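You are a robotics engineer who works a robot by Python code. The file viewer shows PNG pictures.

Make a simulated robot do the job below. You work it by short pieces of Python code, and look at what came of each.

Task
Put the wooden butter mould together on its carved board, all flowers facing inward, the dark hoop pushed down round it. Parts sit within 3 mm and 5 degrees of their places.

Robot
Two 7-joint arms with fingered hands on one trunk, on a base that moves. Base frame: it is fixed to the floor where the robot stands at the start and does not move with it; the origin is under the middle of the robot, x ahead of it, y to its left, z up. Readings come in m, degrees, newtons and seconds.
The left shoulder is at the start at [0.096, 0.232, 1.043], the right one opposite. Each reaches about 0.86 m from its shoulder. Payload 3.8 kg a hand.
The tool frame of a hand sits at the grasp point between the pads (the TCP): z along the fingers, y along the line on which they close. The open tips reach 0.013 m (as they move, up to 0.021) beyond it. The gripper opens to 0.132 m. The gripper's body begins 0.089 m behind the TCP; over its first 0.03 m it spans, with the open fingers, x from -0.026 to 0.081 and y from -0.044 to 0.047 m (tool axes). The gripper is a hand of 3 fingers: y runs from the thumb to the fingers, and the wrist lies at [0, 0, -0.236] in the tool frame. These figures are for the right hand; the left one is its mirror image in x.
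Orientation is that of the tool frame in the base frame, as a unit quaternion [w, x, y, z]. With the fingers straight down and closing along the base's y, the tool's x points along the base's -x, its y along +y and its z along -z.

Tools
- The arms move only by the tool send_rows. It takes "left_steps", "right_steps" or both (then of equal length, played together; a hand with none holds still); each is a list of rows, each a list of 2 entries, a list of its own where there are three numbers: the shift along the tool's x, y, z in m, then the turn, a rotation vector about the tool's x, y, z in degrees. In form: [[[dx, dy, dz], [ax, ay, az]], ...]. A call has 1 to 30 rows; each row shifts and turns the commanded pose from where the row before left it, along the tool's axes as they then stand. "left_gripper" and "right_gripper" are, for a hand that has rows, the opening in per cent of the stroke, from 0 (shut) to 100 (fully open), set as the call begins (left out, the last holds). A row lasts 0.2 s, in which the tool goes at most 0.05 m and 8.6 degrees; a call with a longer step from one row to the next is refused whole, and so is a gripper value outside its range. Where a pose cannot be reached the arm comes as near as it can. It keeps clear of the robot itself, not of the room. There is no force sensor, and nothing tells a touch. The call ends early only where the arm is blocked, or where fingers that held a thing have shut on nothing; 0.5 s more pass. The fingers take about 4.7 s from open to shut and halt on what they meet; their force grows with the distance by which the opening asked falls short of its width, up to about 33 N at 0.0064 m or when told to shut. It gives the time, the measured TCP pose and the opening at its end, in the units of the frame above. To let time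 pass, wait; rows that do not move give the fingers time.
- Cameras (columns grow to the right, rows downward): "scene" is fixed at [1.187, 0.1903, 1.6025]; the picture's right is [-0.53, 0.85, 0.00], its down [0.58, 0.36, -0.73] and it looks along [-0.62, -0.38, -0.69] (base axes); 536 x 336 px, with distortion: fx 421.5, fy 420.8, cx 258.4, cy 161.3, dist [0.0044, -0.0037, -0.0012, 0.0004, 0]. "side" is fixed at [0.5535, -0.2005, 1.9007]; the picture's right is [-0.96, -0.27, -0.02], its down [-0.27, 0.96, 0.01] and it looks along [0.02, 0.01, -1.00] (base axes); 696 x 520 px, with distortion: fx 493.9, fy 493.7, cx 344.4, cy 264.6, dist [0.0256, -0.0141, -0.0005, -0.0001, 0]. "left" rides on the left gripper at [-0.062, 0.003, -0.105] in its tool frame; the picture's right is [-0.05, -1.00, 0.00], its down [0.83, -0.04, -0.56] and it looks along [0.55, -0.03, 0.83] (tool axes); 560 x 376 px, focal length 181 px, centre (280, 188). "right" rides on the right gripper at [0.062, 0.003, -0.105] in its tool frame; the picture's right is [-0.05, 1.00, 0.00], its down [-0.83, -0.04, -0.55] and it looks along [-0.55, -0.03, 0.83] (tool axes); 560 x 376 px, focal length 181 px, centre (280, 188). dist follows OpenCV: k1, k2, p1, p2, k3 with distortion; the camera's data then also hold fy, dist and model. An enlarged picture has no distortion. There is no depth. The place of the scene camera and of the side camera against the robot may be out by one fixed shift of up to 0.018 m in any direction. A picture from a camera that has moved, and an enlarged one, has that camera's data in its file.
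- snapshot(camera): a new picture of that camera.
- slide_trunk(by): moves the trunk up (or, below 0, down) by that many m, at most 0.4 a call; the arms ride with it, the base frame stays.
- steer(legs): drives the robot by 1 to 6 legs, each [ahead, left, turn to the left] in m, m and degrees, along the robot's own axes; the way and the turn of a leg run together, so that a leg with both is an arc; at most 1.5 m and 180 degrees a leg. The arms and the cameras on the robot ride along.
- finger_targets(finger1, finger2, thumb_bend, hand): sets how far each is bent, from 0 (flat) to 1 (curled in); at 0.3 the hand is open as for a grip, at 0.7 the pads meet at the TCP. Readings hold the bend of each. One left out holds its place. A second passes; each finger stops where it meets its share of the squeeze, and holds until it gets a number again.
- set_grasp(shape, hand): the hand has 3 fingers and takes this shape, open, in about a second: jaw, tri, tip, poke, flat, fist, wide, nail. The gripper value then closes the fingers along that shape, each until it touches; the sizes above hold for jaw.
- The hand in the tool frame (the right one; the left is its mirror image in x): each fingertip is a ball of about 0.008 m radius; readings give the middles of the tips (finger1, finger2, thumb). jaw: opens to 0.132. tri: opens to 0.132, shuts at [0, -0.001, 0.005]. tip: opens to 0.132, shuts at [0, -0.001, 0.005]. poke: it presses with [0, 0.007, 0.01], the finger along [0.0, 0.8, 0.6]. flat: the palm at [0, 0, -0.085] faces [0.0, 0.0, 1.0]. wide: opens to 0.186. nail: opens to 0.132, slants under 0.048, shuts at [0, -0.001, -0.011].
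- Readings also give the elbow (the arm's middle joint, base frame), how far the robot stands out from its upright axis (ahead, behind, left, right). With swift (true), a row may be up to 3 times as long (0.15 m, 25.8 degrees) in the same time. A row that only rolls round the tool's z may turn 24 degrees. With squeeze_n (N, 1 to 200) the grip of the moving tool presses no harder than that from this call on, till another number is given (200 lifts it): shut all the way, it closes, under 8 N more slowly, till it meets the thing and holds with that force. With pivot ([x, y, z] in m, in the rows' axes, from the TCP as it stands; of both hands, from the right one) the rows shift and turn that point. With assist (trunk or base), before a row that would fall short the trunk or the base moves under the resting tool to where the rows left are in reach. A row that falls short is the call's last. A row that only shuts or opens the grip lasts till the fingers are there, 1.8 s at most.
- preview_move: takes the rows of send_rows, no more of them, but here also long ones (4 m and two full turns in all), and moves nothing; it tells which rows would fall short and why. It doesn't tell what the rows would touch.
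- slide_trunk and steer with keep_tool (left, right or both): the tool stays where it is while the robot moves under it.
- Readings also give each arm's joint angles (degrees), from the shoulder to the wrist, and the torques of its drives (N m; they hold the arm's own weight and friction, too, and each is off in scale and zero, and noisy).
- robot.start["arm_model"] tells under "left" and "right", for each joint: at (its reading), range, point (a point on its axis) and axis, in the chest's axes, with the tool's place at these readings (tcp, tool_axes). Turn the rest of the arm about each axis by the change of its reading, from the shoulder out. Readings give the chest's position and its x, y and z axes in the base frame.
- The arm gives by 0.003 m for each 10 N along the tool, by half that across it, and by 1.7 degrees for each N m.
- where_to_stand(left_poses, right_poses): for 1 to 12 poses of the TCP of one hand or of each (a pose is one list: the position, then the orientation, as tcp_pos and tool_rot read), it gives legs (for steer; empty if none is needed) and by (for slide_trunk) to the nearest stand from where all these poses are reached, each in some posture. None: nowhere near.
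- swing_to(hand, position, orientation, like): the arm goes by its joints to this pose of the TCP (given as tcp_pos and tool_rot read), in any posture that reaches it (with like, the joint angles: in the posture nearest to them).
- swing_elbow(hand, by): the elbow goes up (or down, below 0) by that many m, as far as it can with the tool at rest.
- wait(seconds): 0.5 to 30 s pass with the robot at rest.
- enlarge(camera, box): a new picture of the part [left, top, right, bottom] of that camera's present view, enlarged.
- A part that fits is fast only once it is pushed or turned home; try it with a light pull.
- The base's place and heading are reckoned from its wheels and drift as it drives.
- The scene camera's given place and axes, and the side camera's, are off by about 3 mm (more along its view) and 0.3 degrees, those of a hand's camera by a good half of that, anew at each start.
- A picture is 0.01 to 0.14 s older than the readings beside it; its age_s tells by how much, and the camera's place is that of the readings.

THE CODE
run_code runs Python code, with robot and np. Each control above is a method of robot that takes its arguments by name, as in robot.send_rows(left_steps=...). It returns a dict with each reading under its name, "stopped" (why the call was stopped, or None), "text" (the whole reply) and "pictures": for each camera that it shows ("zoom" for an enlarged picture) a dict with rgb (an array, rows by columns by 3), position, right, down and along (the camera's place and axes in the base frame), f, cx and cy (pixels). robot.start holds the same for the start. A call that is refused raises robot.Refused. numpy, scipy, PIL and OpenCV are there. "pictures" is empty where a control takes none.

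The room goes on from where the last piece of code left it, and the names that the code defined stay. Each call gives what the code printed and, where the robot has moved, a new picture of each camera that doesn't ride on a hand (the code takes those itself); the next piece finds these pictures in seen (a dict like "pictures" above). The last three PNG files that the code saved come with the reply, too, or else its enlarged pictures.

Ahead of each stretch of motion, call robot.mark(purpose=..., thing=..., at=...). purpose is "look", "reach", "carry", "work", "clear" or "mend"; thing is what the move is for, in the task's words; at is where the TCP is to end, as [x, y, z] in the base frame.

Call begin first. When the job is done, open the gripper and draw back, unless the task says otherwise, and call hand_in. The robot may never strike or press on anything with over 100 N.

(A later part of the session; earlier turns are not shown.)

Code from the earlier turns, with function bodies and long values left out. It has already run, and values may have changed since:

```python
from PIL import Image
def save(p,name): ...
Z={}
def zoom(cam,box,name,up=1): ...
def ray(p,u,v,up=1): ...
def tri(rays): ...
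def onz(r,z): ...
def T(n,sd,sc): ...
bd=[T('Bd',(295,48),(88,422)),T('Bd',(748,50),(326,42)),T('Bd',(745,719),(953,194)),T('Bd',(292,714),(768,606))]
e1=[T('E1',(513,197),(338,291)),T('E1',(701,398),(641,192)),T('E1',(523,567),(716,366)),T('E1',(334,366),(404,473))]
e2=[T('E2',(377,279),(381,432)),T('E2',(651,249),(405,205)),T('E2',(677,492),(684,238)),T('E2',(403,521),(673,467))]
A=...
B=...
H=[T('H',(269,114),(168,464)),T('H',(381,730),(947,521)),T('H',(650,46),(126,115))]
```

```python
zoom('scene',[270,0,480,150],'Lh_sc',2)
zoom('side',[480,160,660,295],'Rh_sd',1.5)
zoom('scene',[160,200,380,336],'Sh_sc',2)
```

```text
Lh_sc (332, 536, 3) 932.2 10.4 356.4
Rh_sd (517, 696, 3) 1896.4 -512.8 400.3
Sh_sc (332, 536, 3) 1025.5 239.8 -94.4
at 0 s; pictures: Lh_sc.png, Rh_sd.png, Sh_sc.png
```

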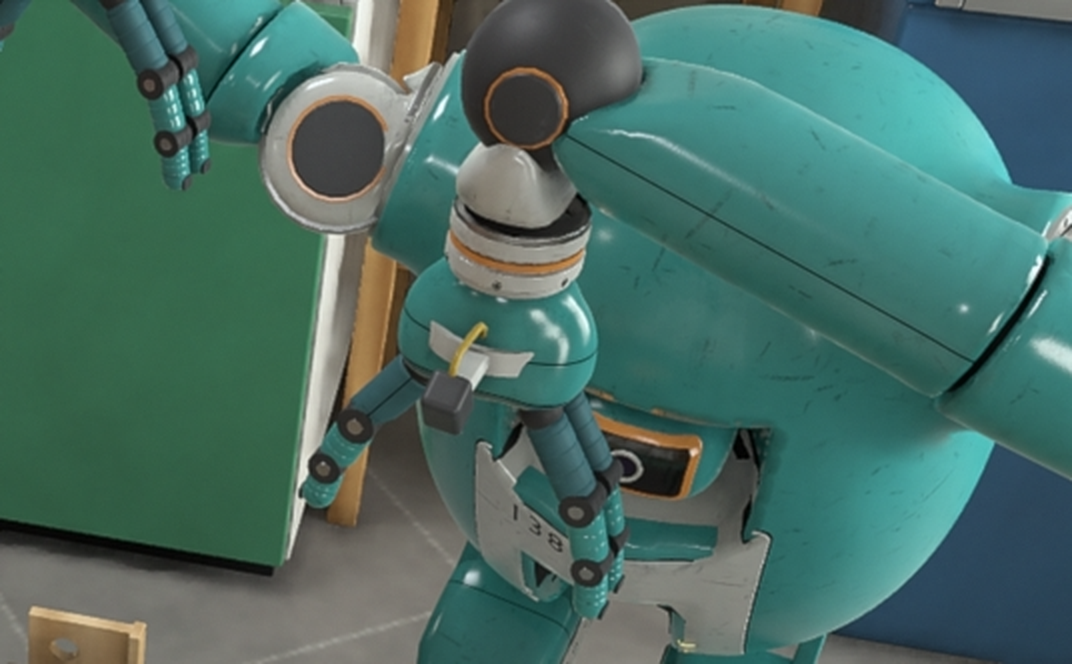

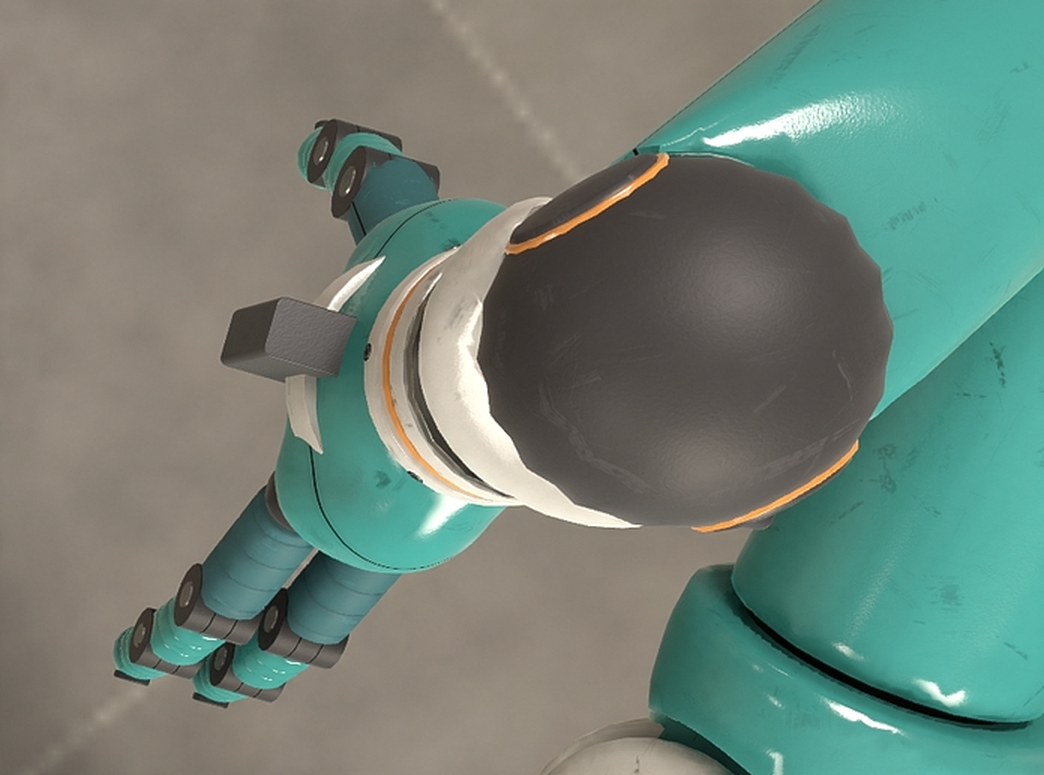

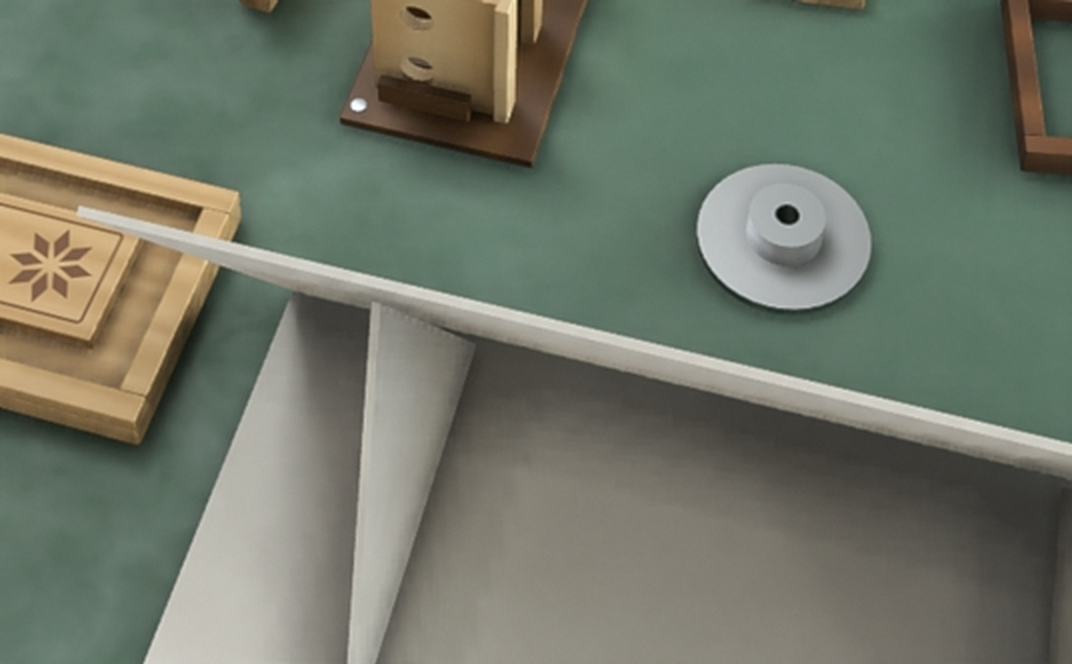

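```python
src=r'''
import numpy as np, cv2
from PIL import Image
from scipy.spatial.transform import Rotation as Rot
from scipy.optimize import least_squares
from scipy.ndimage import map_coordinates, gaussian_filter, gaussian_filter1d
EX,EY,EZ=np.eye(3)
def RV(v): return Rot.from_rotvec(np.radians(np.array(v,float))).as_matrix()
def Rz(a): return RV([0,0,a])
def Ry(a): return RV([0,a,0])
def Rx(a): return RV([a,0,0])
def rv(R): return np.degrees(Rot.from_matrix(R[:3,:3]).as_rotvec())
def TT(R=None,p=(0,0,0)):
    T=np.eye(4)
    if R is not None: T[:3,:3]=R
    T[:3,3]=p; return T
inv=np.linalg.inv
def q2R(q): return Rot.from_quat([q[1],q[2],q[3],q[0]]).as_matrix()
def R2q(R):
    q=Rot.from_matrix(R[:3,:3]).as_quat(); return [float(q[3]),float(q[0]),float(q[1]),float(q[2])]
def ap(T,X): return np.asarray(X)@T[:3,:3].T+T[:3,3]
K6=['x','y','z','a','b','c']
def pose(P,n):
    g=lambda k:P.get(n+'.'+k,0.)
    return TT(RV([g('a'),g('b'),0])@Rz(g('c')),[g('x'),g('y'),g('z')])
def unpose(T):
    z=T[:3,2]; ax=np.cross(EZ,z); s=np.linalg.norm(ax)
    v=ax/s*np.degrees(np.arctan2(s,z[2])) if s>1e-12 else np.zeros(3)
    R=RV(v).T@T[:3,:3]
    return np.array([*T[:3,3],v[0],v[1],np.degrees(np.arctan2(R[1,0],R[0,0]))])
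def setpose(P,n,T):
    for k,v in zip(K6,unpose(T)): P[n+'.'+k]=float(v)
def fmt(T):
    u=unpose(T); return 'xyz[mm] %.2f %.2f %.2f tilt %.2f %.2f yaw %.2f'%(*(u[:3]*1000),*u[3:])
def ks(n,s='xyzabc'): return [n+'.'+k for k in s]
class M:
    def __init__(s): s.e=[]; s.b=[]
    def add(s,p,q,n1,n2,t): s.e.append([*p,*q,*n1,*n2,t])
    def rect(s,hx,hy,z,nz,sg=1,t=0):
        for k in (1,-1):
            s.add((k*hx,-hy,z),(k*hx,hy,z),(k*sg,0,0),(0,0,nz),t)
            s.add((-hx,k*hy,z),(hx,k*hy,z),(0,k*sg,0),(0,0,nz),t)
    def verts(s,hx,hy,z0,z1):
        for i in (1,-1):
            for j in (1,-1): s.add((i*hx,j*hy,z0),(i*hx,j*hy,z1),(i,0,0),(0,j,0),0)
    def flower(s,P,c,a,b,n,R):
        c=np.array(c,float); th=np.arange(8)*np.pi/4
        d=np.outer(np.cos(th),a)+np.outer(np.sin(th),b); w=-np.outer(np.sin(th),a)+np.outer(np.cos(th),b)
        pts=[c+d*R*P['f0'],c+d*R*P['fm']+w*R*P['fw'],c+d*R,c+d*R*P['fm']-w*R*P['fw']]
        for i in range(4):
            s.e+=np.hstack([pts[i],pts[(i+1)%4],np.tile(n,(8,1)),w*(1 if i<2 else -1),np.ones((8,1))]).tolist()
    def frame(s,c,a,b,n,ha,hb):
        c=np.array(c,float); m=0.002
        for k in (1,-1):
            s.add(c+k*ha*a-(hb-m)*b,c+k*ha*a+(hb-m)*b,n,k*a,2)
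            s.add(c+k*hb*b-(ha-m)*a,c+k*hb*b+(ha-m)*a,n,k*b,2)
    def done(s): return np.array(s.e,float),np.array(s.b,float)
def m_board(P):
    m=M(); bx,by,bh,ix,iy,fz,px,py=[P[k] for k in 'bx by bh ix iy fz px py'.split()]; ph=P['ph']
    m.rect(bx,by,bh,1); m.rect(bx,by,0,-1); m.verts(bx,by,0,bh); m.rect(ix,iy,bh,1,-1); m.rect(px,py,ph,1)
    m.rect(px,py,fz,1,1,3); m.rect(ix,iy,fz,1,-1,3)
    for k in (1,-1): m.flower(P,(0,k*P['bfy'],ph+P['dz']),EX,EY,EZ,P['bfr'])
    m.frame((0,0,ph+P['dz']),EX,EY,EZ,P['bqx'],P['bqy'])
    m.b=[[-bx,-by,0,bx,by,fz],[-px,-py,0,px,py,ph],[ix,-by,0,bx,by,bh],[-bx,-by,0,-ix,by,bh],[-bx,iy,0,bx,by,bh],[-bx,-by,0,bx,-iy,bh]]
    return m.done()
def m_side(P):
    # origin: foot of the flower face, middle; flower faces +x; y along
    m=M(); L,H,t,tl,hl,g0,g1,gd=[P[k] for k in 'sL sH st stl shl g0 g1 gd'.split()]
    for z,nz in ((H,1),(0,-1)):
        n=(0,0,nz); tb=t if nz>0 else tl
        m.add((0,-g0,z),(0,g0,z),EX,n,0); m.add((-tb,-L,z),(-tb,L,z),-EX,n,0)
        for k in (1,-1):
            m.add((0,k*g1,z),(0,k*L,z),EX,n,0); m.add((-gd,k*g0,z),(-gd,k*g1,z),EX,n,0)
            m.add((0,k*L,z),(-tb,k*L,z),k*EY,n,0)
            m.add((0,k*g0,z),(-gd,k*g0,z),k*EY,n,0); m.add((0,k*g1,z),(-gd,k*g1,z),-k*EY,n,0)
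    m.add((-tl,-L,hl),(-tl,L,hl),-EX,EZ,0)
    for k in (1,-1):
        m.add((0,k*L,0),(0,k*L,H),EX,k*EY,0); m.add((0,k*g0,0),(0,k*g0,H),EX,k*EY,0); m.add((0,k*g1,0),(0,k*g1,H),EX,-k*EY,0)
        m.add((-t,k*L,hl),(-t,k*L,H),-EX,k*EY,0); m.add((-tl,k*L,0),(-tl,k*L,hl),-EX,k*EY,0); m.add((-t,k*L,hl),(-tl,k*L,hl),EZ,k*EY,0)
    for k in (1,0,-1): m.flower(P,(P['dz'],k*P['sfy'],P['sfz']),EY,EZ,EX,P['sfr'])
    m.frame((P['dz'],0,P['sfz']),EY,EZ,EX,P['sqy'],P['sqz'])
    m.b=[[-t,-L,0,-gd,L,H],[-tl,-L,0,-gd,L,hl],[-t,-g0,0,0,g0,H],[-t,g1,0,0,L,H],[-t,-L,0,0,-g1,H]]
    return m.done()
def m_end(P):
    # lying: origin under the middle, flower faces +z, y along the width, x along the height
    m=M(); hx,hy,t=P['eh'],P['ew'],P['et']
    m.rect(hx,hy,t,1); m.rect(hx,hy,0,-1); m.verts(hx,hy,0,t)
    m.flower(P,(0,0,t+P['dz']),EX,EY,EZ,P['efr']); m.frame((0,0,t+P['dz']),EX,EY,EZ,P['eqx'],P['eqy'])
    m.b=[[-hx,-hy,0,hx,hy,t]]
    return m.done()
def m_endU(P):
    # upright: origin at the middle of the foot, flower faces +x
    m=M(); hx,hy,t=P['et']/2,P['ew'],2*P['eh']
    m.rect(hx,hy,t,1); m.rect(hx,hy,0,-1); m.verts(hx,hy,0,t)
    m.flower(P,(hx+P['dz'],0,t/2),EY,EZ,EX,P['efr']); m.frame((hx+P['dz'],0,t/2),EZ,EY,EX,P['eqx'],P['eqy'])
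    m.b=[[-hx,-hy,0,hx,hy,t]]
    return m.done()
def m_hoop(P):
    m=M(); ox,oy,ix,iy,h=[P[k] for k in 'hox hoy hix hiy hh'.split()]
    m.rect(ox,oy,h,1); m.rect(ox,oy,0,-1); m.verts(ox,oy,0,h); m.rect(ix,iy,h,1,-1); m.rect(ix,iy,0,-1,-1)
    m.b=[[ix,-oy,0,ox,oy,h],[-ox,-oy,0,-ix,oy,h],[-ox,iy,0,ox,oy,h],[-ox,-oy,0,ox,-iy,h]]
    return m.done()
MOD={'board':m_board,'side':m_side,'end':m_end,'endU':m_endU,'hoop':m_hoop}
_mc={}
def model(P,k):
    key=(k,tuple(v for n,v in P.items() if '.' not in n))
    if key not in _mc:
        if len(_mc)>2000: _mc.clear()
        _mc[key]=MOD[k](P)
    return _mc[key]
def camT(p):
    R=np.array([p['right'],p['down'],p['along']],float).T; U,_,V=np.linalg.svd(R); return TT(U@V,p['position'])
def proj(p,Xc): return np.stack([p['cx']+p['f']*Xc[:,0]/Xc[:,2],p['cy']+p.get('fy',p['f'])*Xc[:,1]/Xc[:,2]],1)-PIXOFF
PIXOFF=0.5
def epts(P,E,i,t,o):
    e=E[i]; X=e[:,0:3]+(e[:,3:6]-e[:,0:3])*t[:,None]; n1=e[:,6:9]; n2=e[:,9:12]; v=o-X; v/=np.linalg.norm(v,axis=1)[:,None]
    a=(v*n1).sum(1); b=(v*n2).sum(1); r=P['rb']
    sil=(a*b<0); m=np.where(sil[:,None],np.abs(b)[:,None]*n1+np.abs(a)[:,None]*n2,n1+n2); m/=np.linalg.norm(m,axis=1)[:,None]+1e-12
    return X+(e[:,12]==0)[:,None]*r*(m-n1-n2),a,b,X
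def blocked(X,o,B):
    d=o-X; d=np.where(np.abs(d)<1e-9,1e-9,d); out=np.zeros(len(X),bool)
    for b in B:
        t0=(b[:3]+1e-4-X)/d; t1=(b[3:]-1e-4-X)/d
        lo=np.minimum(t0,t1).max(1); hi=np.maximum(t0,t1).min(1); out|=(hi>np.maximum(lo,0))&(lo<1)
    return out
class View:
    def __init__(s,pic,cam,objs,occ=(),w=1.0,name=''):
        s.p=pic; s.cam=cam; s.objs=objs; s.occ=list(occ); s.w=w; s.name=name
        im=pic['rgb'].astype(float); s.im=np.stack([gaussian_filter(im[...,k],0.7) for k in range(3)],-1)
        r,g,b=[gaussian_filter(im[...,k],1.0) for k in range(3)]
        s.wood=(r>g*1.06)&(g>b*1.12)&(r<g*1.9)
        hand=((b>r*1.35)&(g>r*1.35)&(b>0.85*g))|((np.abs(r-g)<0.13*g)&(np.abs(b-g)<0.1*g)&(r>0.97*g)&(g<115))
        hand=cv2.morphologyEx(hand.astype(np.uint8),cv2.MORPH_OPEN,np.ones((5,5),np.uint8))
        s.hand=cv2.dilate(hand,np.ones((7,7),np.uint8))>0
    def assoc(s,P,rng,thr=2.0):
        C=s.cam(P); s.A=[]; h,w=s.im.shape[:2]; s.vis=[]
        allo=[(model(P,k)[1],f(P)) for k,f in s.objs+s.occ]
        for k,f in s.objs:
            E,B=model(P,k); To=f(P); Tc=inv(C)@To; o=inv(Tc)[:3,3]
            dist=np.linalg.norm((E[:,0:3]+E[:,3:6])/2-o,axis=1); Ln=np.linalg.norm(E[:,0:3]-E[:,3:6],axis=1)
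            a0=ap(Tc,E[:,0:3]);a1=ap(Tc,E[:,3:6]); a0[:,2]=np.maximum(a0[:,2],.01); a1[:,2]=np.maximum(a1[:,2],.01)
            Lp=np.linalg.norm(proj(s.p,a0)-proj(s.p,a1),axis=1)
            I=[];Tt=[]
            for j in range(len(E)):
                mg=min(0.45,max(0.0012/Ln[j],2.5/max(Lp[j],1e-3))) if E[j,12]!=1 else 0.3
                n=int(np.clip(min(Lp[j]/5,Ln[j]/0.002)*(1-2*mg),1,60))
                I+=[j]*n; Tt+=list(mg+(1-2*mg)*(np.arange(n)+.5)/n)
            I=np.array(I);Tt=np.array(Tt); X,a,b,X0=epts(P,E,I,Tt,o); ty=E[I,12]
            ok=np.where(ty==0,(np.maximum(a,b)>0.04),np.where(ty==3,(a>0.15)&(b>0.15),a>0.2))
            Xw=ap(To,X0+2e-4*(E[I,6:9]+(ty==3)[:,None]*E[I,9:12])*(ty!=0)[:,None])
            for B2,T2 in allo:
                Ti=inv(T2); ok&=~blocked(ap(Ti,Xw),ap(Ti,C[:3,3]),B2)
            Xc=ap(Tc,X); ok&=Xc[:,2]>0.02; Xc[:,2]=np.maximum(Xc[:,2],.02); uv=proj(s.p,Xc); mm=rng+3
            ok&=(uv[:,0]>mm)&(uv[:,0]<w-1-mm)&(uv[:,1]>mm)&(uv[:,1]<h-1-mm)
            I,Tt,X,uv,ty,a,b,Xc=[q[ok] for q in (I,Tt,X,uv,ty,a,b,Xc)]; s.vis.append(uv)
            if len(I)==0: s.A.append(None); continue
            d=E[I,3:6]-E[I,0:3]; tg=proj(s.p,ap(Tc,X+d*1e-3))-uv; tg/=np.linalg.norm(tg,axis=1)[:,None]+1e-12; n=np.stack([-tg[:,1],tg[:,0]],1)
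            outw=np.where((ty==0)[:,None],E[I,6:9]+E[I,9:12],E[I,9:12]); sg=np.sign(((proj(s.p,ap(Tc,X+outw*1e-4))-uv)*n).sum(1)); n*=np.where(sg==0,1,sg)[:,None]
            st=0.25; off=np.arange(-rng-3,rng+3+1e-6,st); pr=0
            for tt in (-1.5,0,1.5):
                q=uv[:,None,:]+off[None,:,None]*n[:,None,:]+tt*tg[:,None,:]*np.where(ty==1,0.4,1)[:,None,None]
                pr=pr+np.stack([map_coordinates(s.im[...,c],[q[...,1],q[...,0]],order=1,mode='nearest') for c in range(3)],-1)/3
            g=gaussian_filter1d(pr,2,axis=1,order=1)/st; sil=(ty==0)&(a*b<0)
            sc=np.linalg.norm(g,axis=2)/1.5
            sc=np.where((ty==1)[:,None],g.mean(2),sc)
            rd=gaussian_filter1d(pr.mean(2),6,axis=1,order=2,mode='nearest')/st**2*2; rd=np.gradient(gaussian_filter1d(pr.mean(2),7,axis=1,order=1,mode='nearest'),axis=1)/st**2*2
            sc=np.where((ty==2)[:,None],rd,sc)
            pk=np.zeros_like(sc,bool); pk[:,1:-1]=(sc[:,1:-1]>=sc[:,:-2])&(sc[:,1:-1]>sc[:,2:]); pk&=(np.abs(off)<=rng)[None]&(sc>thr)
            ws=np.where(pk,np.sqrt(np.maximum(sc,0))*np.exp(-0.5*(off/(0.8*rng))**2)[None],0); j=np.clip(ws.argmax(1),1,len(off)-2); ar=np.arange(len(I)); good=ws.max(1)>0
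            y0,y1,y2=sc[ar,j-1],sc[ar,j],sc[ar,j+1]; dd=off[j]+st*np.clip(0.5*(y0-y2)/(y0-2*y1+y2-1e-9),-1,1)
            tgt=uv+dd[:,None]*n
            def at(m,q): return m[np.clip(np.round(q[:,1]).astype(int),0,h-1),np.clip(np.round(q[:,0]).astype(int),0,w-1)]
            good&=at(s.wood,tgt-2.5*n)&(sil|at(s.wood,tgt+2.5*n))&~at(s.hand,tgt)
            pxm=s.p['f']/Xc[:,2]
            sm=np.where(ty==1,0.00008,np.where(ty==2,0.00008,np.where(ty==3,0.0006,np.where(sil,0.00018,0.0004))))
            sig=np.sqrt(0.3**2+(sm*pxm)**2)*np.sqrt(1+(4/np.maximum(y1,0.1))**2)
            s.A.append((I[good],Tt[good],tgt[good],n[good],sig[good]) if good.any() else None)
    def res(s,P,px=False):
        C=inv(s.cam(P)); out=[np.zeros(0)]
        for (k,f),A in zip(s.objs,s.A):
            if A is None: continue
            E,_=model(P,k); Tc=C@f(P); I,Tt,tgt,n,sig=A
            X=epts(P,E,I,Tt,inv(Tc)[:3,3])[0]; r=((proj(s.p,ap(Tc,X))-tgt)*n).sum(1); out.append(r if px else r/sig)
        return np.concatenate(out)
    def draw(s,P,name,up=2):
        im=cv2.resize(s.p['rgb'],None,fx=up,fy=up,interpolation=cv2.INTER_CUBIC); s.assoc(P,2.5)
        for uv in s.vis:
            for q in uv: cv2.circle(im,tuple(np.round(((q+.5)*up-.5)*16).astype(int).tolist()),18,(0,0,255),-1,cv2.LINE_AA,4)
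        for A in s.A:
            if A is not None:
                for q in A[2]: cv2.circle(im,tuple(np.round(((q+.5)*up-.5)*16).astype(int).tolist()),12,(255,0,0),-1,cv2.LINE_AA,4)
        Image.fromarray(im).save(name)
class Track(dict):
    def __init__(s,d): super().__init__(d); s.used=set()
    def get(s,k,d=None): s.used.add(k); return super().get(k,d)
    def __getitem__(s,k): s.used.add(k); return super().__getitem__(k)
def scale(k): return 1e-3 if ('.' in k and k[-1] in 'abc') or k in('f0','fm','fw') else 1e-6
def fit(P,views,free,pri={},rngs=(8,5,3,2,2),extra=None,verbose=True,its=3):
    for k in free: P.setdefault(k,0.)
    dep=[]
    for v in views:
        t=Track(P); v.cam(t); [f(t) for _,f in v.objs]; dep.append([i for i,k in enumerate(free) if k in t.used or '.' not in k])
    sc=np.array([scale(k) for k in free]); n=len(free)
    for rng in rngs:
        for v in views: v.assoc(P,rng)
        for it in range(its):
            Hs=np.zeros((n,n)); g=np.zeros(n)
            def acc(fn,idx,wf):
                r=fn(P)
                if len(r)==0 or not len(idx): return
                J=np.zeros((len(r),len(idx)))
                for a,i in enumerate(idx):
                    Q=dict(P); Q[free[i]]+=sc[i]; J[:,a]=fn(Q)-r
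                w=wf(r); Hs[np.ix_(idx,idx)]+=J.T@(J*w[:,None]); g[idx]+=J.T@(w*r)
            c=max(1.2,rng*0.6)
            for v,idx in zip(views,dep): acc(v.res,idx,lambda r:v.w*0.15/(1+(r/c)**2))
            if extra: acc(extra,list(range(n)),lambda r:np.ones(len(r)))
            for k,(m,s_) in pri.items():
                if k in free: i=free.index(k); Hs[i,i]+=(sc[i]/s_)**2; g[i]+=sc[i]/s_*(P[k]-m)/s_
            Hs+=np.eye(n)*1e-8
            d=-np.linalg.solve(Hs,g)
            for i,k in enumerate(free): P[k]+=d[i]*sc[i]
    sd=np.sqrt(np.diag(inv(Hs)))*sc
    if verbose:
        print(' | '.join('%s n=%d med=%.2f'%(v.name,len(r),np.median(np.abs(r)) if len(r) else 0) for v in views for r in [v.res(P,True)]))
    return dict(zip(free,sd))
'''
open('lib.py','w').write(src); exec(src)
P=dict(bx=.0595,by=.0875,bh=.02,ph=.02,ix=.0475,iy=.0755,fz=.011,px=.0293,py=.054,bfy=.023,bfr=.0198,bqx=.0235,bqy=.0473,dz=.0002,rb=.0007,
 f0=.17,fm=.58,fw=.18,sL=.0745,sH=.06,st=.012,stl=.016,shl=.032,g0=.054,g1=.0652,gd=.004,sfy=.031,sfz=.034,sfr=.016,sqy=.048,sqz=.02,
 eh=.03,ew=.0335,et=.01,efr=.0153,eqx=.018,eqy=.0208,hox=.052,hoy=.084,hix=.043,hiy=.075,hh=.016)
c=np.mean(bd,0); d=bd[0]-bd[1]+bd[3]-bd[2]; yaw=np.degrees(np.arctan2(d[1],d[0])); print(c,yaw)
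F2W=inv(TT(Rz(yaw),[c[0],c[1],0.8267]))   # fixed camera nominal frame -> table frame
for n,l in dict(e1=e1,e2=e2,A=A,B=B,H=H).items(): print(n); print(ap(F2W,np.array(l)))
```

```text
[ 0.8597 -0.2608  0.8466] 15.670394608775641
e1
[[-0.1695 -0.2228  0.0084]
 [-0.2148 -0.1748  0.0083]
 [-0.1722 -0.1343  0.0086]
 [-0.1267 -0.1821  0.0088]]
e2
[[-0.2547  0.2815  0.0105]
 [-0.3208  0.2739  0.0098]
 [-0.3274  0.3327  0.0101]
 [-0.2613  0.34    0.0111]]
A
[[ 0.1424 -0.1431  0.0593]
 [ 0.1312 -0.1449  0.059 ]
 [ 0.1068  0.0019  0.0598]
 [ 0.1178  0.004   0.06  ]
 [ 0.1025  0.0007  0.0004]
 [ 0.1177  0.0035  0.0008]
 [ 0.1017  0.001   0.0318]]
B
[[-0.1787  0.0456  0.0599]
 [-0.1779  0.0564  0.0598]
 [-0.327   0.0586  0.0586]
 [-0.3261  0.0694  0.0586]
 [-0.1779  0.057   0.0013]]
H
[[-0.1835  0.4252  0.0164]
 [-0.2145  0.5905  0.0178]
 [-0.2861  0.406   0.0159]]
at 0 s; pictures: none, as the robot has not moved
```

```python
def ang(d): return np.degrees(np.arctan2(d[1],d[0]))
w1=ap(F2W,np.array(e1));w2=ap(F2W,np.array(e2));wa=ap(F2W,np.array(A));wb=ap(F2W,np.array(B));wh=ap(F2W,np.array(H))
setpose(P,'Bd',np.eye(4))
setpose(P,'E1',TT(Rz(ang(w1[2]-w1[1])),[*w1.mean(0)[:2],0]))
setpose(P,'E2',TT(Rz(ang(w2[2]-w2[1])),[*w2.mean(0)[:2],0]))
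setpose(P,'A',TT(Rz(ang(wa[3]-wa[0])-90),[*((wa[0]+wa[3])/2)[:2],0]))
setpose(P,'B',TT(Rz(ang(wb[3]-wb[1])-90),[*((wb[1]+wb[3])/2)[:2],0]))
setpose(P,'H',TT(Rz(ang(wh[1]-wh[0])-90),[*((wh[1]+wh[2])/2)[:2],0]))
# rough shift from hand cameras
obs=[(Z['H_l0'],(573,21),H[0]),(Z['H_l0'],(38,391),H[1]),(Z['H_l0'],(828,511),H[2]),(Z['E2_l0'],(577,408),np.mean(e2,0)),(Z['Bd_r0'],(163,166),np.mean(e1,0)),(Z['Bd_r0'],(1050,401),bd[3]),(Z['Bd_r0'],(619,479),bd[0])]
def r_(s): return np.concatenate([np.cross(X+s-ray(p,*uv,2)[0],ray(p,*uv,2)[1]) for p,uv,X in obs])
s=least_squares(r_,np.zeros(3)); print(s.x,np.abs(s.fun).max())
setpose(P,'sh',TT(None,s.x)); setpose(P,'b0',F2W@TT(None,-s.x))
OB={'Bd':'board','A':'side','B':'side','E1':'end','E2':'end','H':'hoop'}
def O(*n): return [(OB[k],(lambda P,k=k:pose(P,k))) for k in n]
def fixcam(p,n):
    C=camT(p); return lambda P:pose(P,'b0')@pose(P,'sh')@C@pose(P,n)
def handcam(p,n,b):
    C=camT(p); return lambda P:pose(P,b)@C@pose(P,n)
V0=[]
for n in OB:
    for c_ in('sd','sc'): V0.append(View(Z[n+'_'+c_],fixcam(Z[n+'_'+c_],c_),O(n),name=n+'_'+c_))
pri={}
for c_ in('sd','sc'):
    for k,s_ in zip(K6,[.003,.003,.005,.3,.3,.3]): pri[c_+'.'+k]=(0,s_)
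for c_ in('cl','cr'):
    for k,s_ in zip(K6,[.0015,.0015,.0025,.17,.17,.17]): pri[c_+'.'+k]=(0,s_)
# first align the two fixed cameras on hand-picked corners
pk=[('Bd',(295,48),(88,422),(.0595,-.0875,.02)),('Bd',(748,50),(326,42),(-.0595,-.0875,.02)),('Bd',(745,719),(953,194),(-.0595,.0875,.02)),('Bd',(292,714),(768,606),(.0595,.0875,.02)),
('E1',(516,380),(524,325),(0,0,.01)),('E2',(526,385),(537,329),(0,0,.01)),('E1',(513,197),(338,291),(-.03,-.0335,.01)),('E2',(377,279),(381,432),(-.03,-.0335,.01)),
('A',(397,57),(87,179),(-.012,-.0745,.06)),('A',(500,693),(891,266),(-.012,.0745,.06)),('B',(206,312),(378,449),(-.012,-.0745,.06)),('B',(851,374),(632,58),(-.012,.0745,.06)),
('H',(269,114),(168,464),(.052,-.084,.016)),('H',(381,730),(947,521),(.052,.084,.016)),('H',(650,46),(126,115),(-.052,-.084,.016))]
def ex(P):
    r=[]
    for n,a,b,X in pk:
        for c_,uv,up in(('sd',a,1.5),('sc',b,2)):
            p=Z[n+'_'+c_]; r+=list(proj(p,ap(inv(fixcam(p,c_)(P))@pose(P,n),[X]))[0]-((np.array(uv)+.5)/up-.5))
    for nm,cn,uv,n,X in [('H_l0','cl',(573,21),'H',(.052,-.084,.016)),('H_l0','cl',(38,391),'H',(.052,.084,.016)),('H_l0','cl',(828,511),'H',(-.052,-.084,.016)),('E2_l0','cl',(577,408),'E2',(0,0,.01)),('Bd_r0','cr',(163,166),'E1',(0,0,.01)),('Bd_r0','cr',(1050,401),'Bd',(.0595,.0875,.02)),('Bd_r0','cr',(619,479),'Bd',(.0595,-.0875,.02))]:
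        p=Z[nm]; r+=list(proj(p,ap(inv(handcam(p,cn,'b0')(P))@pose(P,n),[X]))[0]-((np.array(uv)+.5)/2-.5))
    return np.array(r)
objfree=sum([ks(n,'xyc') for n in OB if n!='Bd'],[])
camfree=ks('sd')+ks('sc')+ks('cl')+ks('cr')+ks('b0','xyzc')+ks('sh','xyz')
sd_=fit(P,[],objfree+camfree,pri,rngs=(1,),extra=ex,its=6)
print(np.round(ex(P),1))
for n in ['sd','sc','cl','cr','b0','sh']+list(OB): print(n,fmt(pose(P,n)))
V0+=[View(Z['H_l0'],handcam(Z['H_l0'],'cl','b0'),O('H'),name='H_l0'),View(Z['E2_l0'],handcam(Z['E2_l0'],'cl','b0'),O('E2'),name='E2_l0'),View(Z['Bd_r0'],handcam(Z['Bd_r0'],'cr','b0'),O('Bd','A','E1'),name='Bd_r0')]
VV={v.name:v for v in V0}
VV['A_sc'].draw(P,'a.png');VV['Bd_sd'].draw(P,'b.png');VV['E2_l0'].draw(P,'c.png')
```

```text
[-0.0134 -0.0031 -0.0055] 0.0023331933340840494

[ 0.2  0.3 -0.6 -0.2  0.2 -0.5 -0.2 -0.4  0.  -0.2  0.2  0.2  0.   1.8 -0.9  0.   0.4  1.1  1.3  1.4  1.2  0.4  0.6  1.4 -0.1 -1.7 -1.  -0.8 -0.5 -1.3  1.1
  0.2  0.2 -0.1 -0.5  0.   0.   0.4  0.1  0.   0.   0.  -0.3  0.9 -0.1 -0.6  1.1 -0.9 -0.5  0.8  0.6 -1.1  0.  -0.8 -2.1 -0.6 -1.3  0.5  0.6 -0.7 -0.7  0.
  1.1 -0.8 -1.3  0.8  0.6 -0.1  0.4 -0.3  0.7  0.1 -1.1  0.5]
sd xyz[mm] -1.03 1.38 3.47 tilt 0.21 0.18 yaw -0.22
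sc xyz[mm] -1.04 -1.85 0.47 tilt -0.09 -0.15 yaw -0.02
cl xyz[mm] 0.35 -0.34 1.73 tilt 0.01 0.18 yaw 0.13
cr xyz[mm] 0.35 0.42 -1.58 tilt -0.15 0.06 yaw 0.09
b0 xyz[mm] -743.24 486.14 -822.57 tilt 0.00 0.00 yaw -15.86
sh xyz[mm] -11.36 -0.91 -0.89 tilt 0.00 0.00 yaw 0.00
Bd xyz[mm] 0.00 0.00 0.00 tilt 0.00 0.00 yaw 0.00
A xyz[mm] 131.07 -69.56 0.00 tilt 0.00 0.00 yaw 9.48
B xyz[mm] -251.84 64.54 0.00 tilt 0.00 0.00 yaw 84.81
E1 xyz[mm] -170.49 -178.24 0.00 tilt 0.00 0.00 yaw 43.28
E2 xyz[mm] -291.90 307.91 0.00 tilt 0.00 0.00 yaw 96.62
H xyz[mm] -250.79 499.06 0.00 tilt 0.00 0.00 yaw 10.72
at 0 s; pictures: a.png, b.png, c.png
```

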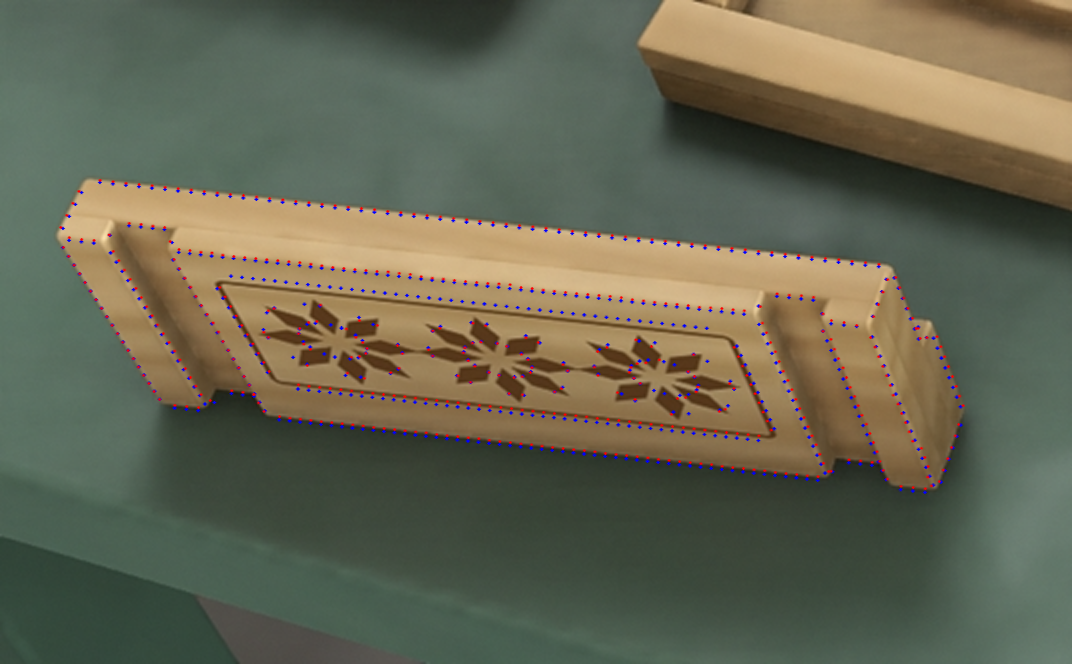

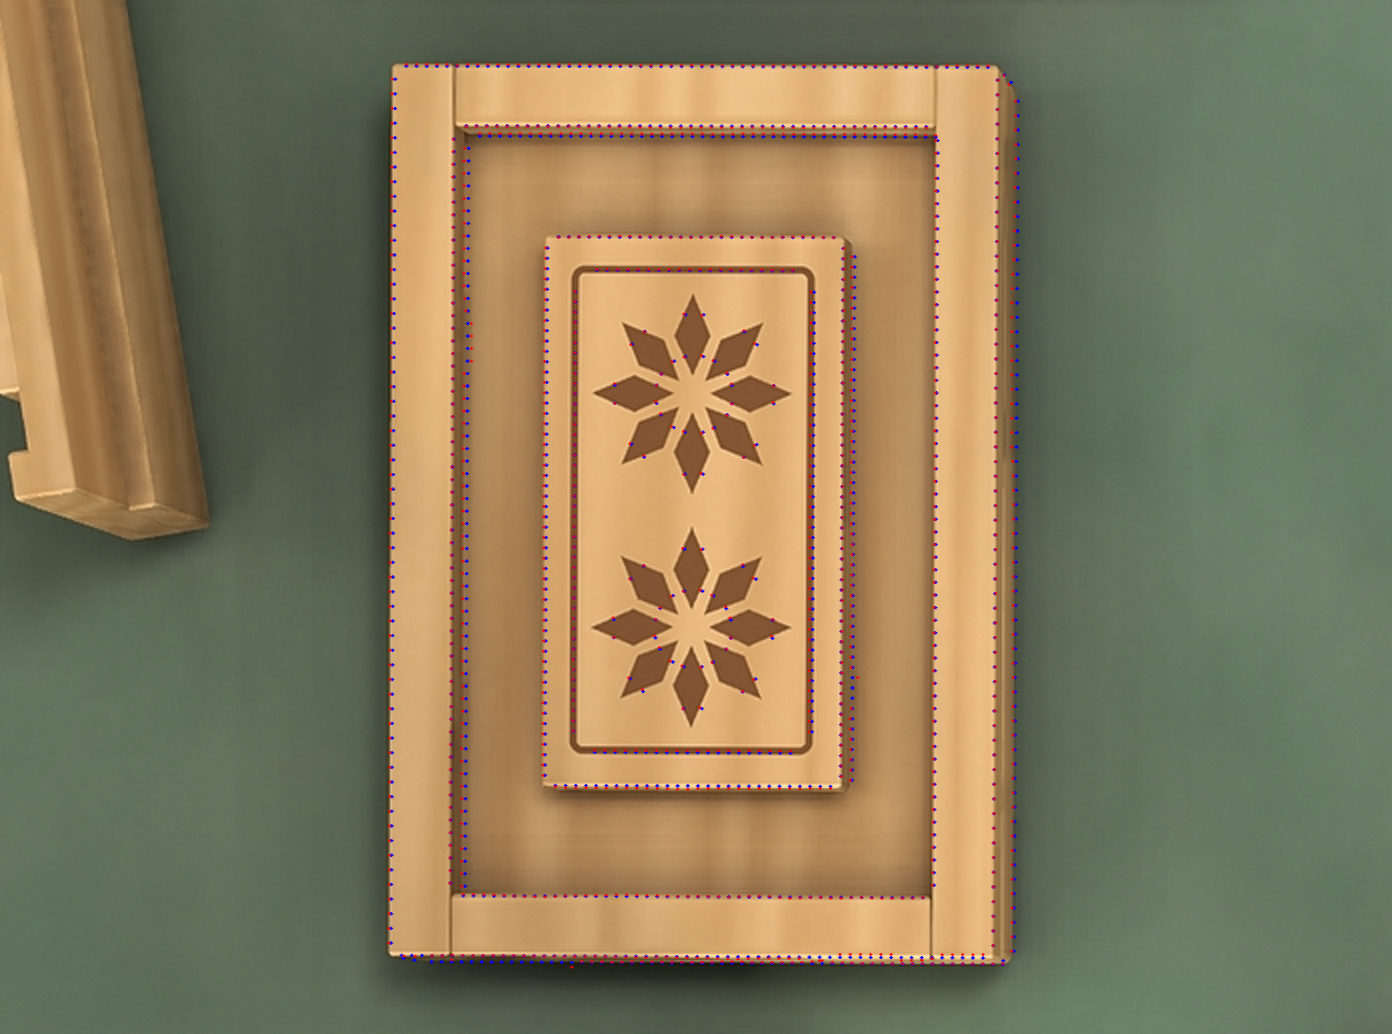

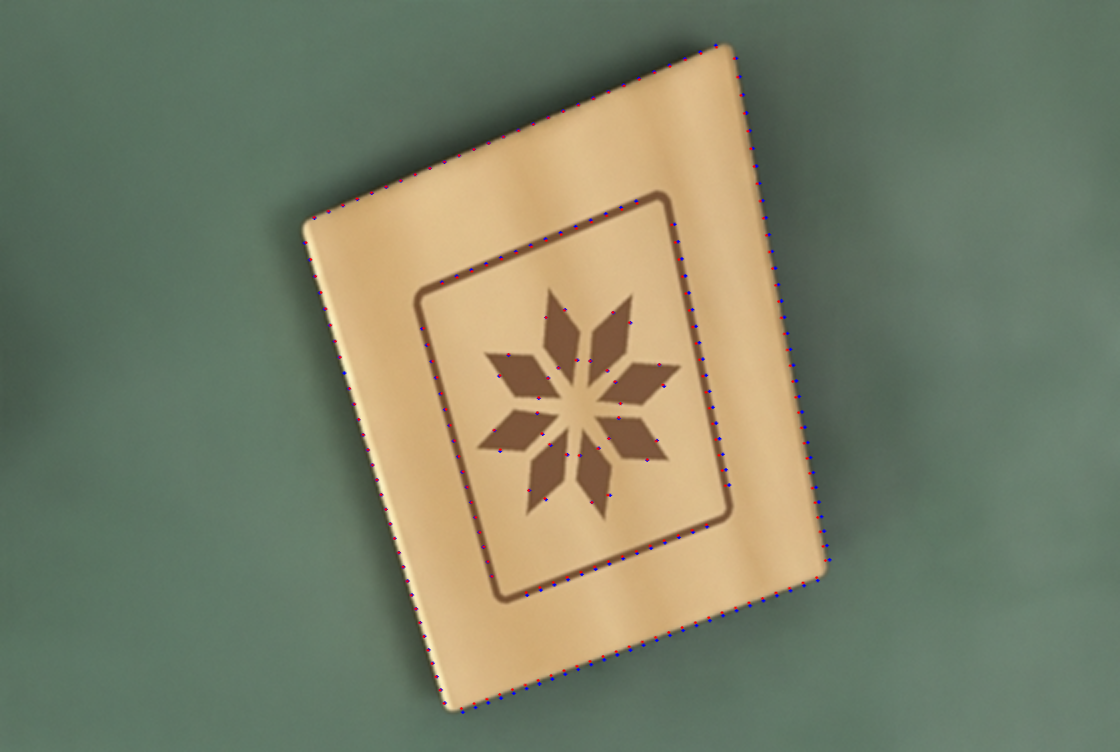

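```python
import time
P['sqz']=.0175
def zq(cam,box):
    return robot.enlarge(camera=cam,box=[int(round(b)) for b in box])['pictures']['zoom']
for nm,cam,box,cn,ob in [('B_r0','right',[256,190,350,253],'cr',('B',)),('H_r0','right',[435,134,540,204],'cr',('H',)),('B_l0','left',[455,0,560,70],'cl',('B',))]:
    Z[nm]=zq(cam,box); V0.append(View(Z[nm],handcam(Z[nm],cn,'b0'),O(*ob),name=nm))
VV={v.name:v for v in V0}
dims=[k for k in P if '.' not in k]
for k in dims: pri[k]=(P[k],0.002 if k not in('f0','fm','fw') else 0.05)
pri['rb']=(0.0007,0.0004); pri['dz']=(0.0002,0.0002)
t0=time.time()
sd_=fit(P,V0,objfree+camfree+dims,pri,rngs=(4,3,2,2),its=2)
print(time.time()-t0)
for n in ['sd','sc','cl','cr','b0','sh']+list(OB): print(n,fmt(pose(P,n)))
print({k:(round(P[k]*1000,2),round(sd_[k]*1000,2)) for k in dims})
print({k:round(sd_[k]*1000,2) for k in ks('b0','xyzc')})
VV['Bd_r0'].draw(P,'a.png');VV['B_sd'].draw(P,'b.png');VV['H_sd'].draw(P,'c.png')
```

```text
Bd_sd n=1055 med=0.17 | Bd_sc n=850 med=0.17 | A_sd n=305 med=0.19 | A_sc n=531 med=0.16 | B_sd n=276 med=0.16 | B_sc n=404 med=0.17 | E1_sd n=275 med=0.22 | E1_sc n=197 med=0.13 | E2_sd n=248 med=0.12 | E2_sc n=188 med=0.14 | H_sd n=377 med=0.22 | H_sc n=549 med=0.25 | H_l0 n=526 med=0.21 | E2_l0 n=213 med=0.19 | Bd_r0 n=816 med=0.18 | B_r0 n=181 med=0.24 | H_r0 n=446 med=0.15 | B_l0 n=215 med=0.24
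2.9484612941741943
sd xyz[mm] 0.21 -0.59 1.38 tilt -0.19 0.18 yaw -0.18
sc xyz[mm] 0.51 -0.12 -1.69 tilt -0.02 0.10 yaw 0.01
cl xyz[mm] 0.10 -0.13 1.93 tilt -0.02 0.27 yaw 0.18
cr xyz[mm] 0.12 0.59 -1.08 tilt -0.04 0.02 yaw 0.10
b0 xyz[mm] -743.79 485.52 -821.46 tilt 0.00 0.00 yaw -15.74
sh xyz[mm] -9.42 -6.48 -2.53 tilt 0.00 0.00 yaw 0.00
Bd xyz[mm] 0.00 0.00 0.00 tilt 0.00 0.00 yaw 0.00
A xyz[mm] 130.78 -69.64 0.00 tilt 0.00 0.00 yaw 9.52
B xyz[mm] -252.41 63.72 0.00 tilt 0.00 0.00 yaw 84.94
E1 xyz[mm] -170.67 -178.26 0.00 tilt 0.00 0.00 yaw 43.43
E2 xyz[mm] -292.58 308.15 0.00 tilt 0.00 0.00 yaw 96.46
H xyz[mm] -251.61 500.63 0.00 tilt 0.00 0.00 yaw 10.73
{'bx': (np.float64(59.7), np.float64(0.2)), 'by': (np.float64(87.6), np.float64(0.29)), 'bh': (np.float64(19.29), np.float64(0.13)), 'ph': (np.float64(19.26), np.float64(0.13)), 'ix': (np.float64(47.56), np.float64(0.16)), 'iy': (np.float64(75.55), np.float64(0.25)), 'fz': (np.float64(11.83), np.float64(0.22)), 'px': (np.float64(29.52), np.float64(0.11)), 'py': (np.float64(54.05), np.float64(0.19)), 'bfy': (np.float64(22.93), np.float64(0.09)), 'bfr': (np.float64(19.82), np.float64(0.75)), 'bqx': (np.float64(23.27), np.float64(0.08)), 'bqy': (np.float64(47.18), np.float64(0.16)), 'dz': (np.float64(0.66), np.float64(0.06)), 'rb': (np.float64(0.43), np.float64(0.12)), 'f0': (np.float64(169.05), np.float64(46.18)), 'fm': (np.float64(576.07), np.float64(41.88)), 'fw': (np.float64(174.95), np.float64(18.69)), 'sL': (np.float64(74.59), np.float64(0.25)), 'sH': (np.float64(59.19), np.float64(0.23)), 'st': (np.float64(11.77), np.float64(0.09)), 'stl': (np.float64(16.81), np.float64(0.09)), 'shl': (np.float64(33.77), np.float64(0.26)), 'g0': (np.float64(54.15), np.float64(0.2)), 'g1': (np.float64(65.38), np.float64(0.24)), 'gd':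 (np.float64(3.94), np.float64(0.11)), 'sfy': (np.float64(29.91), np.float64(0.11)), 'sfz': (np.float64(32.7), np.float64(0.15)), 'sfr': (np.float64(15.32), np.float64(0.58)), 'sqy': (np.float64(47.39), np.float64(0.17)), 'sqz': (np.float64(17.79), np.float64(0.08)), 'eh': (np.float64(29.87), np.float64(0.1)), 'ew': (np.float64(33.31), np.float64(0.12)), 'et': (np.float64(9.42), np.float64(0.12)), 'efr': (np.float64(15.3), np.float64(0.58)), 'eqx': (np.float64(17.78), np.float64(0.07)), 'eqy': (np.float64(20.6), np.float64(0.07)), 'hox': (np.float64(52.36), np.float64(0.18)), 'hoy': (np.float64(85.03), np.float64(0.28)), 'hix': (np.float64(42.48), np.float64(0.14)), 'hiy': (np.float64(75.39), np.float64(0.25)), 'hh': (np.float64(15.41), np.float64(0.12))}
{'b0.x': np.float64(1.87), 'b0.y': np.float64(1.42), 'b0.z': np.float64(1.66), 'b0.c': np.float64(98.95)}
at 0 s; pictures: a.png, b.png, c.png
```

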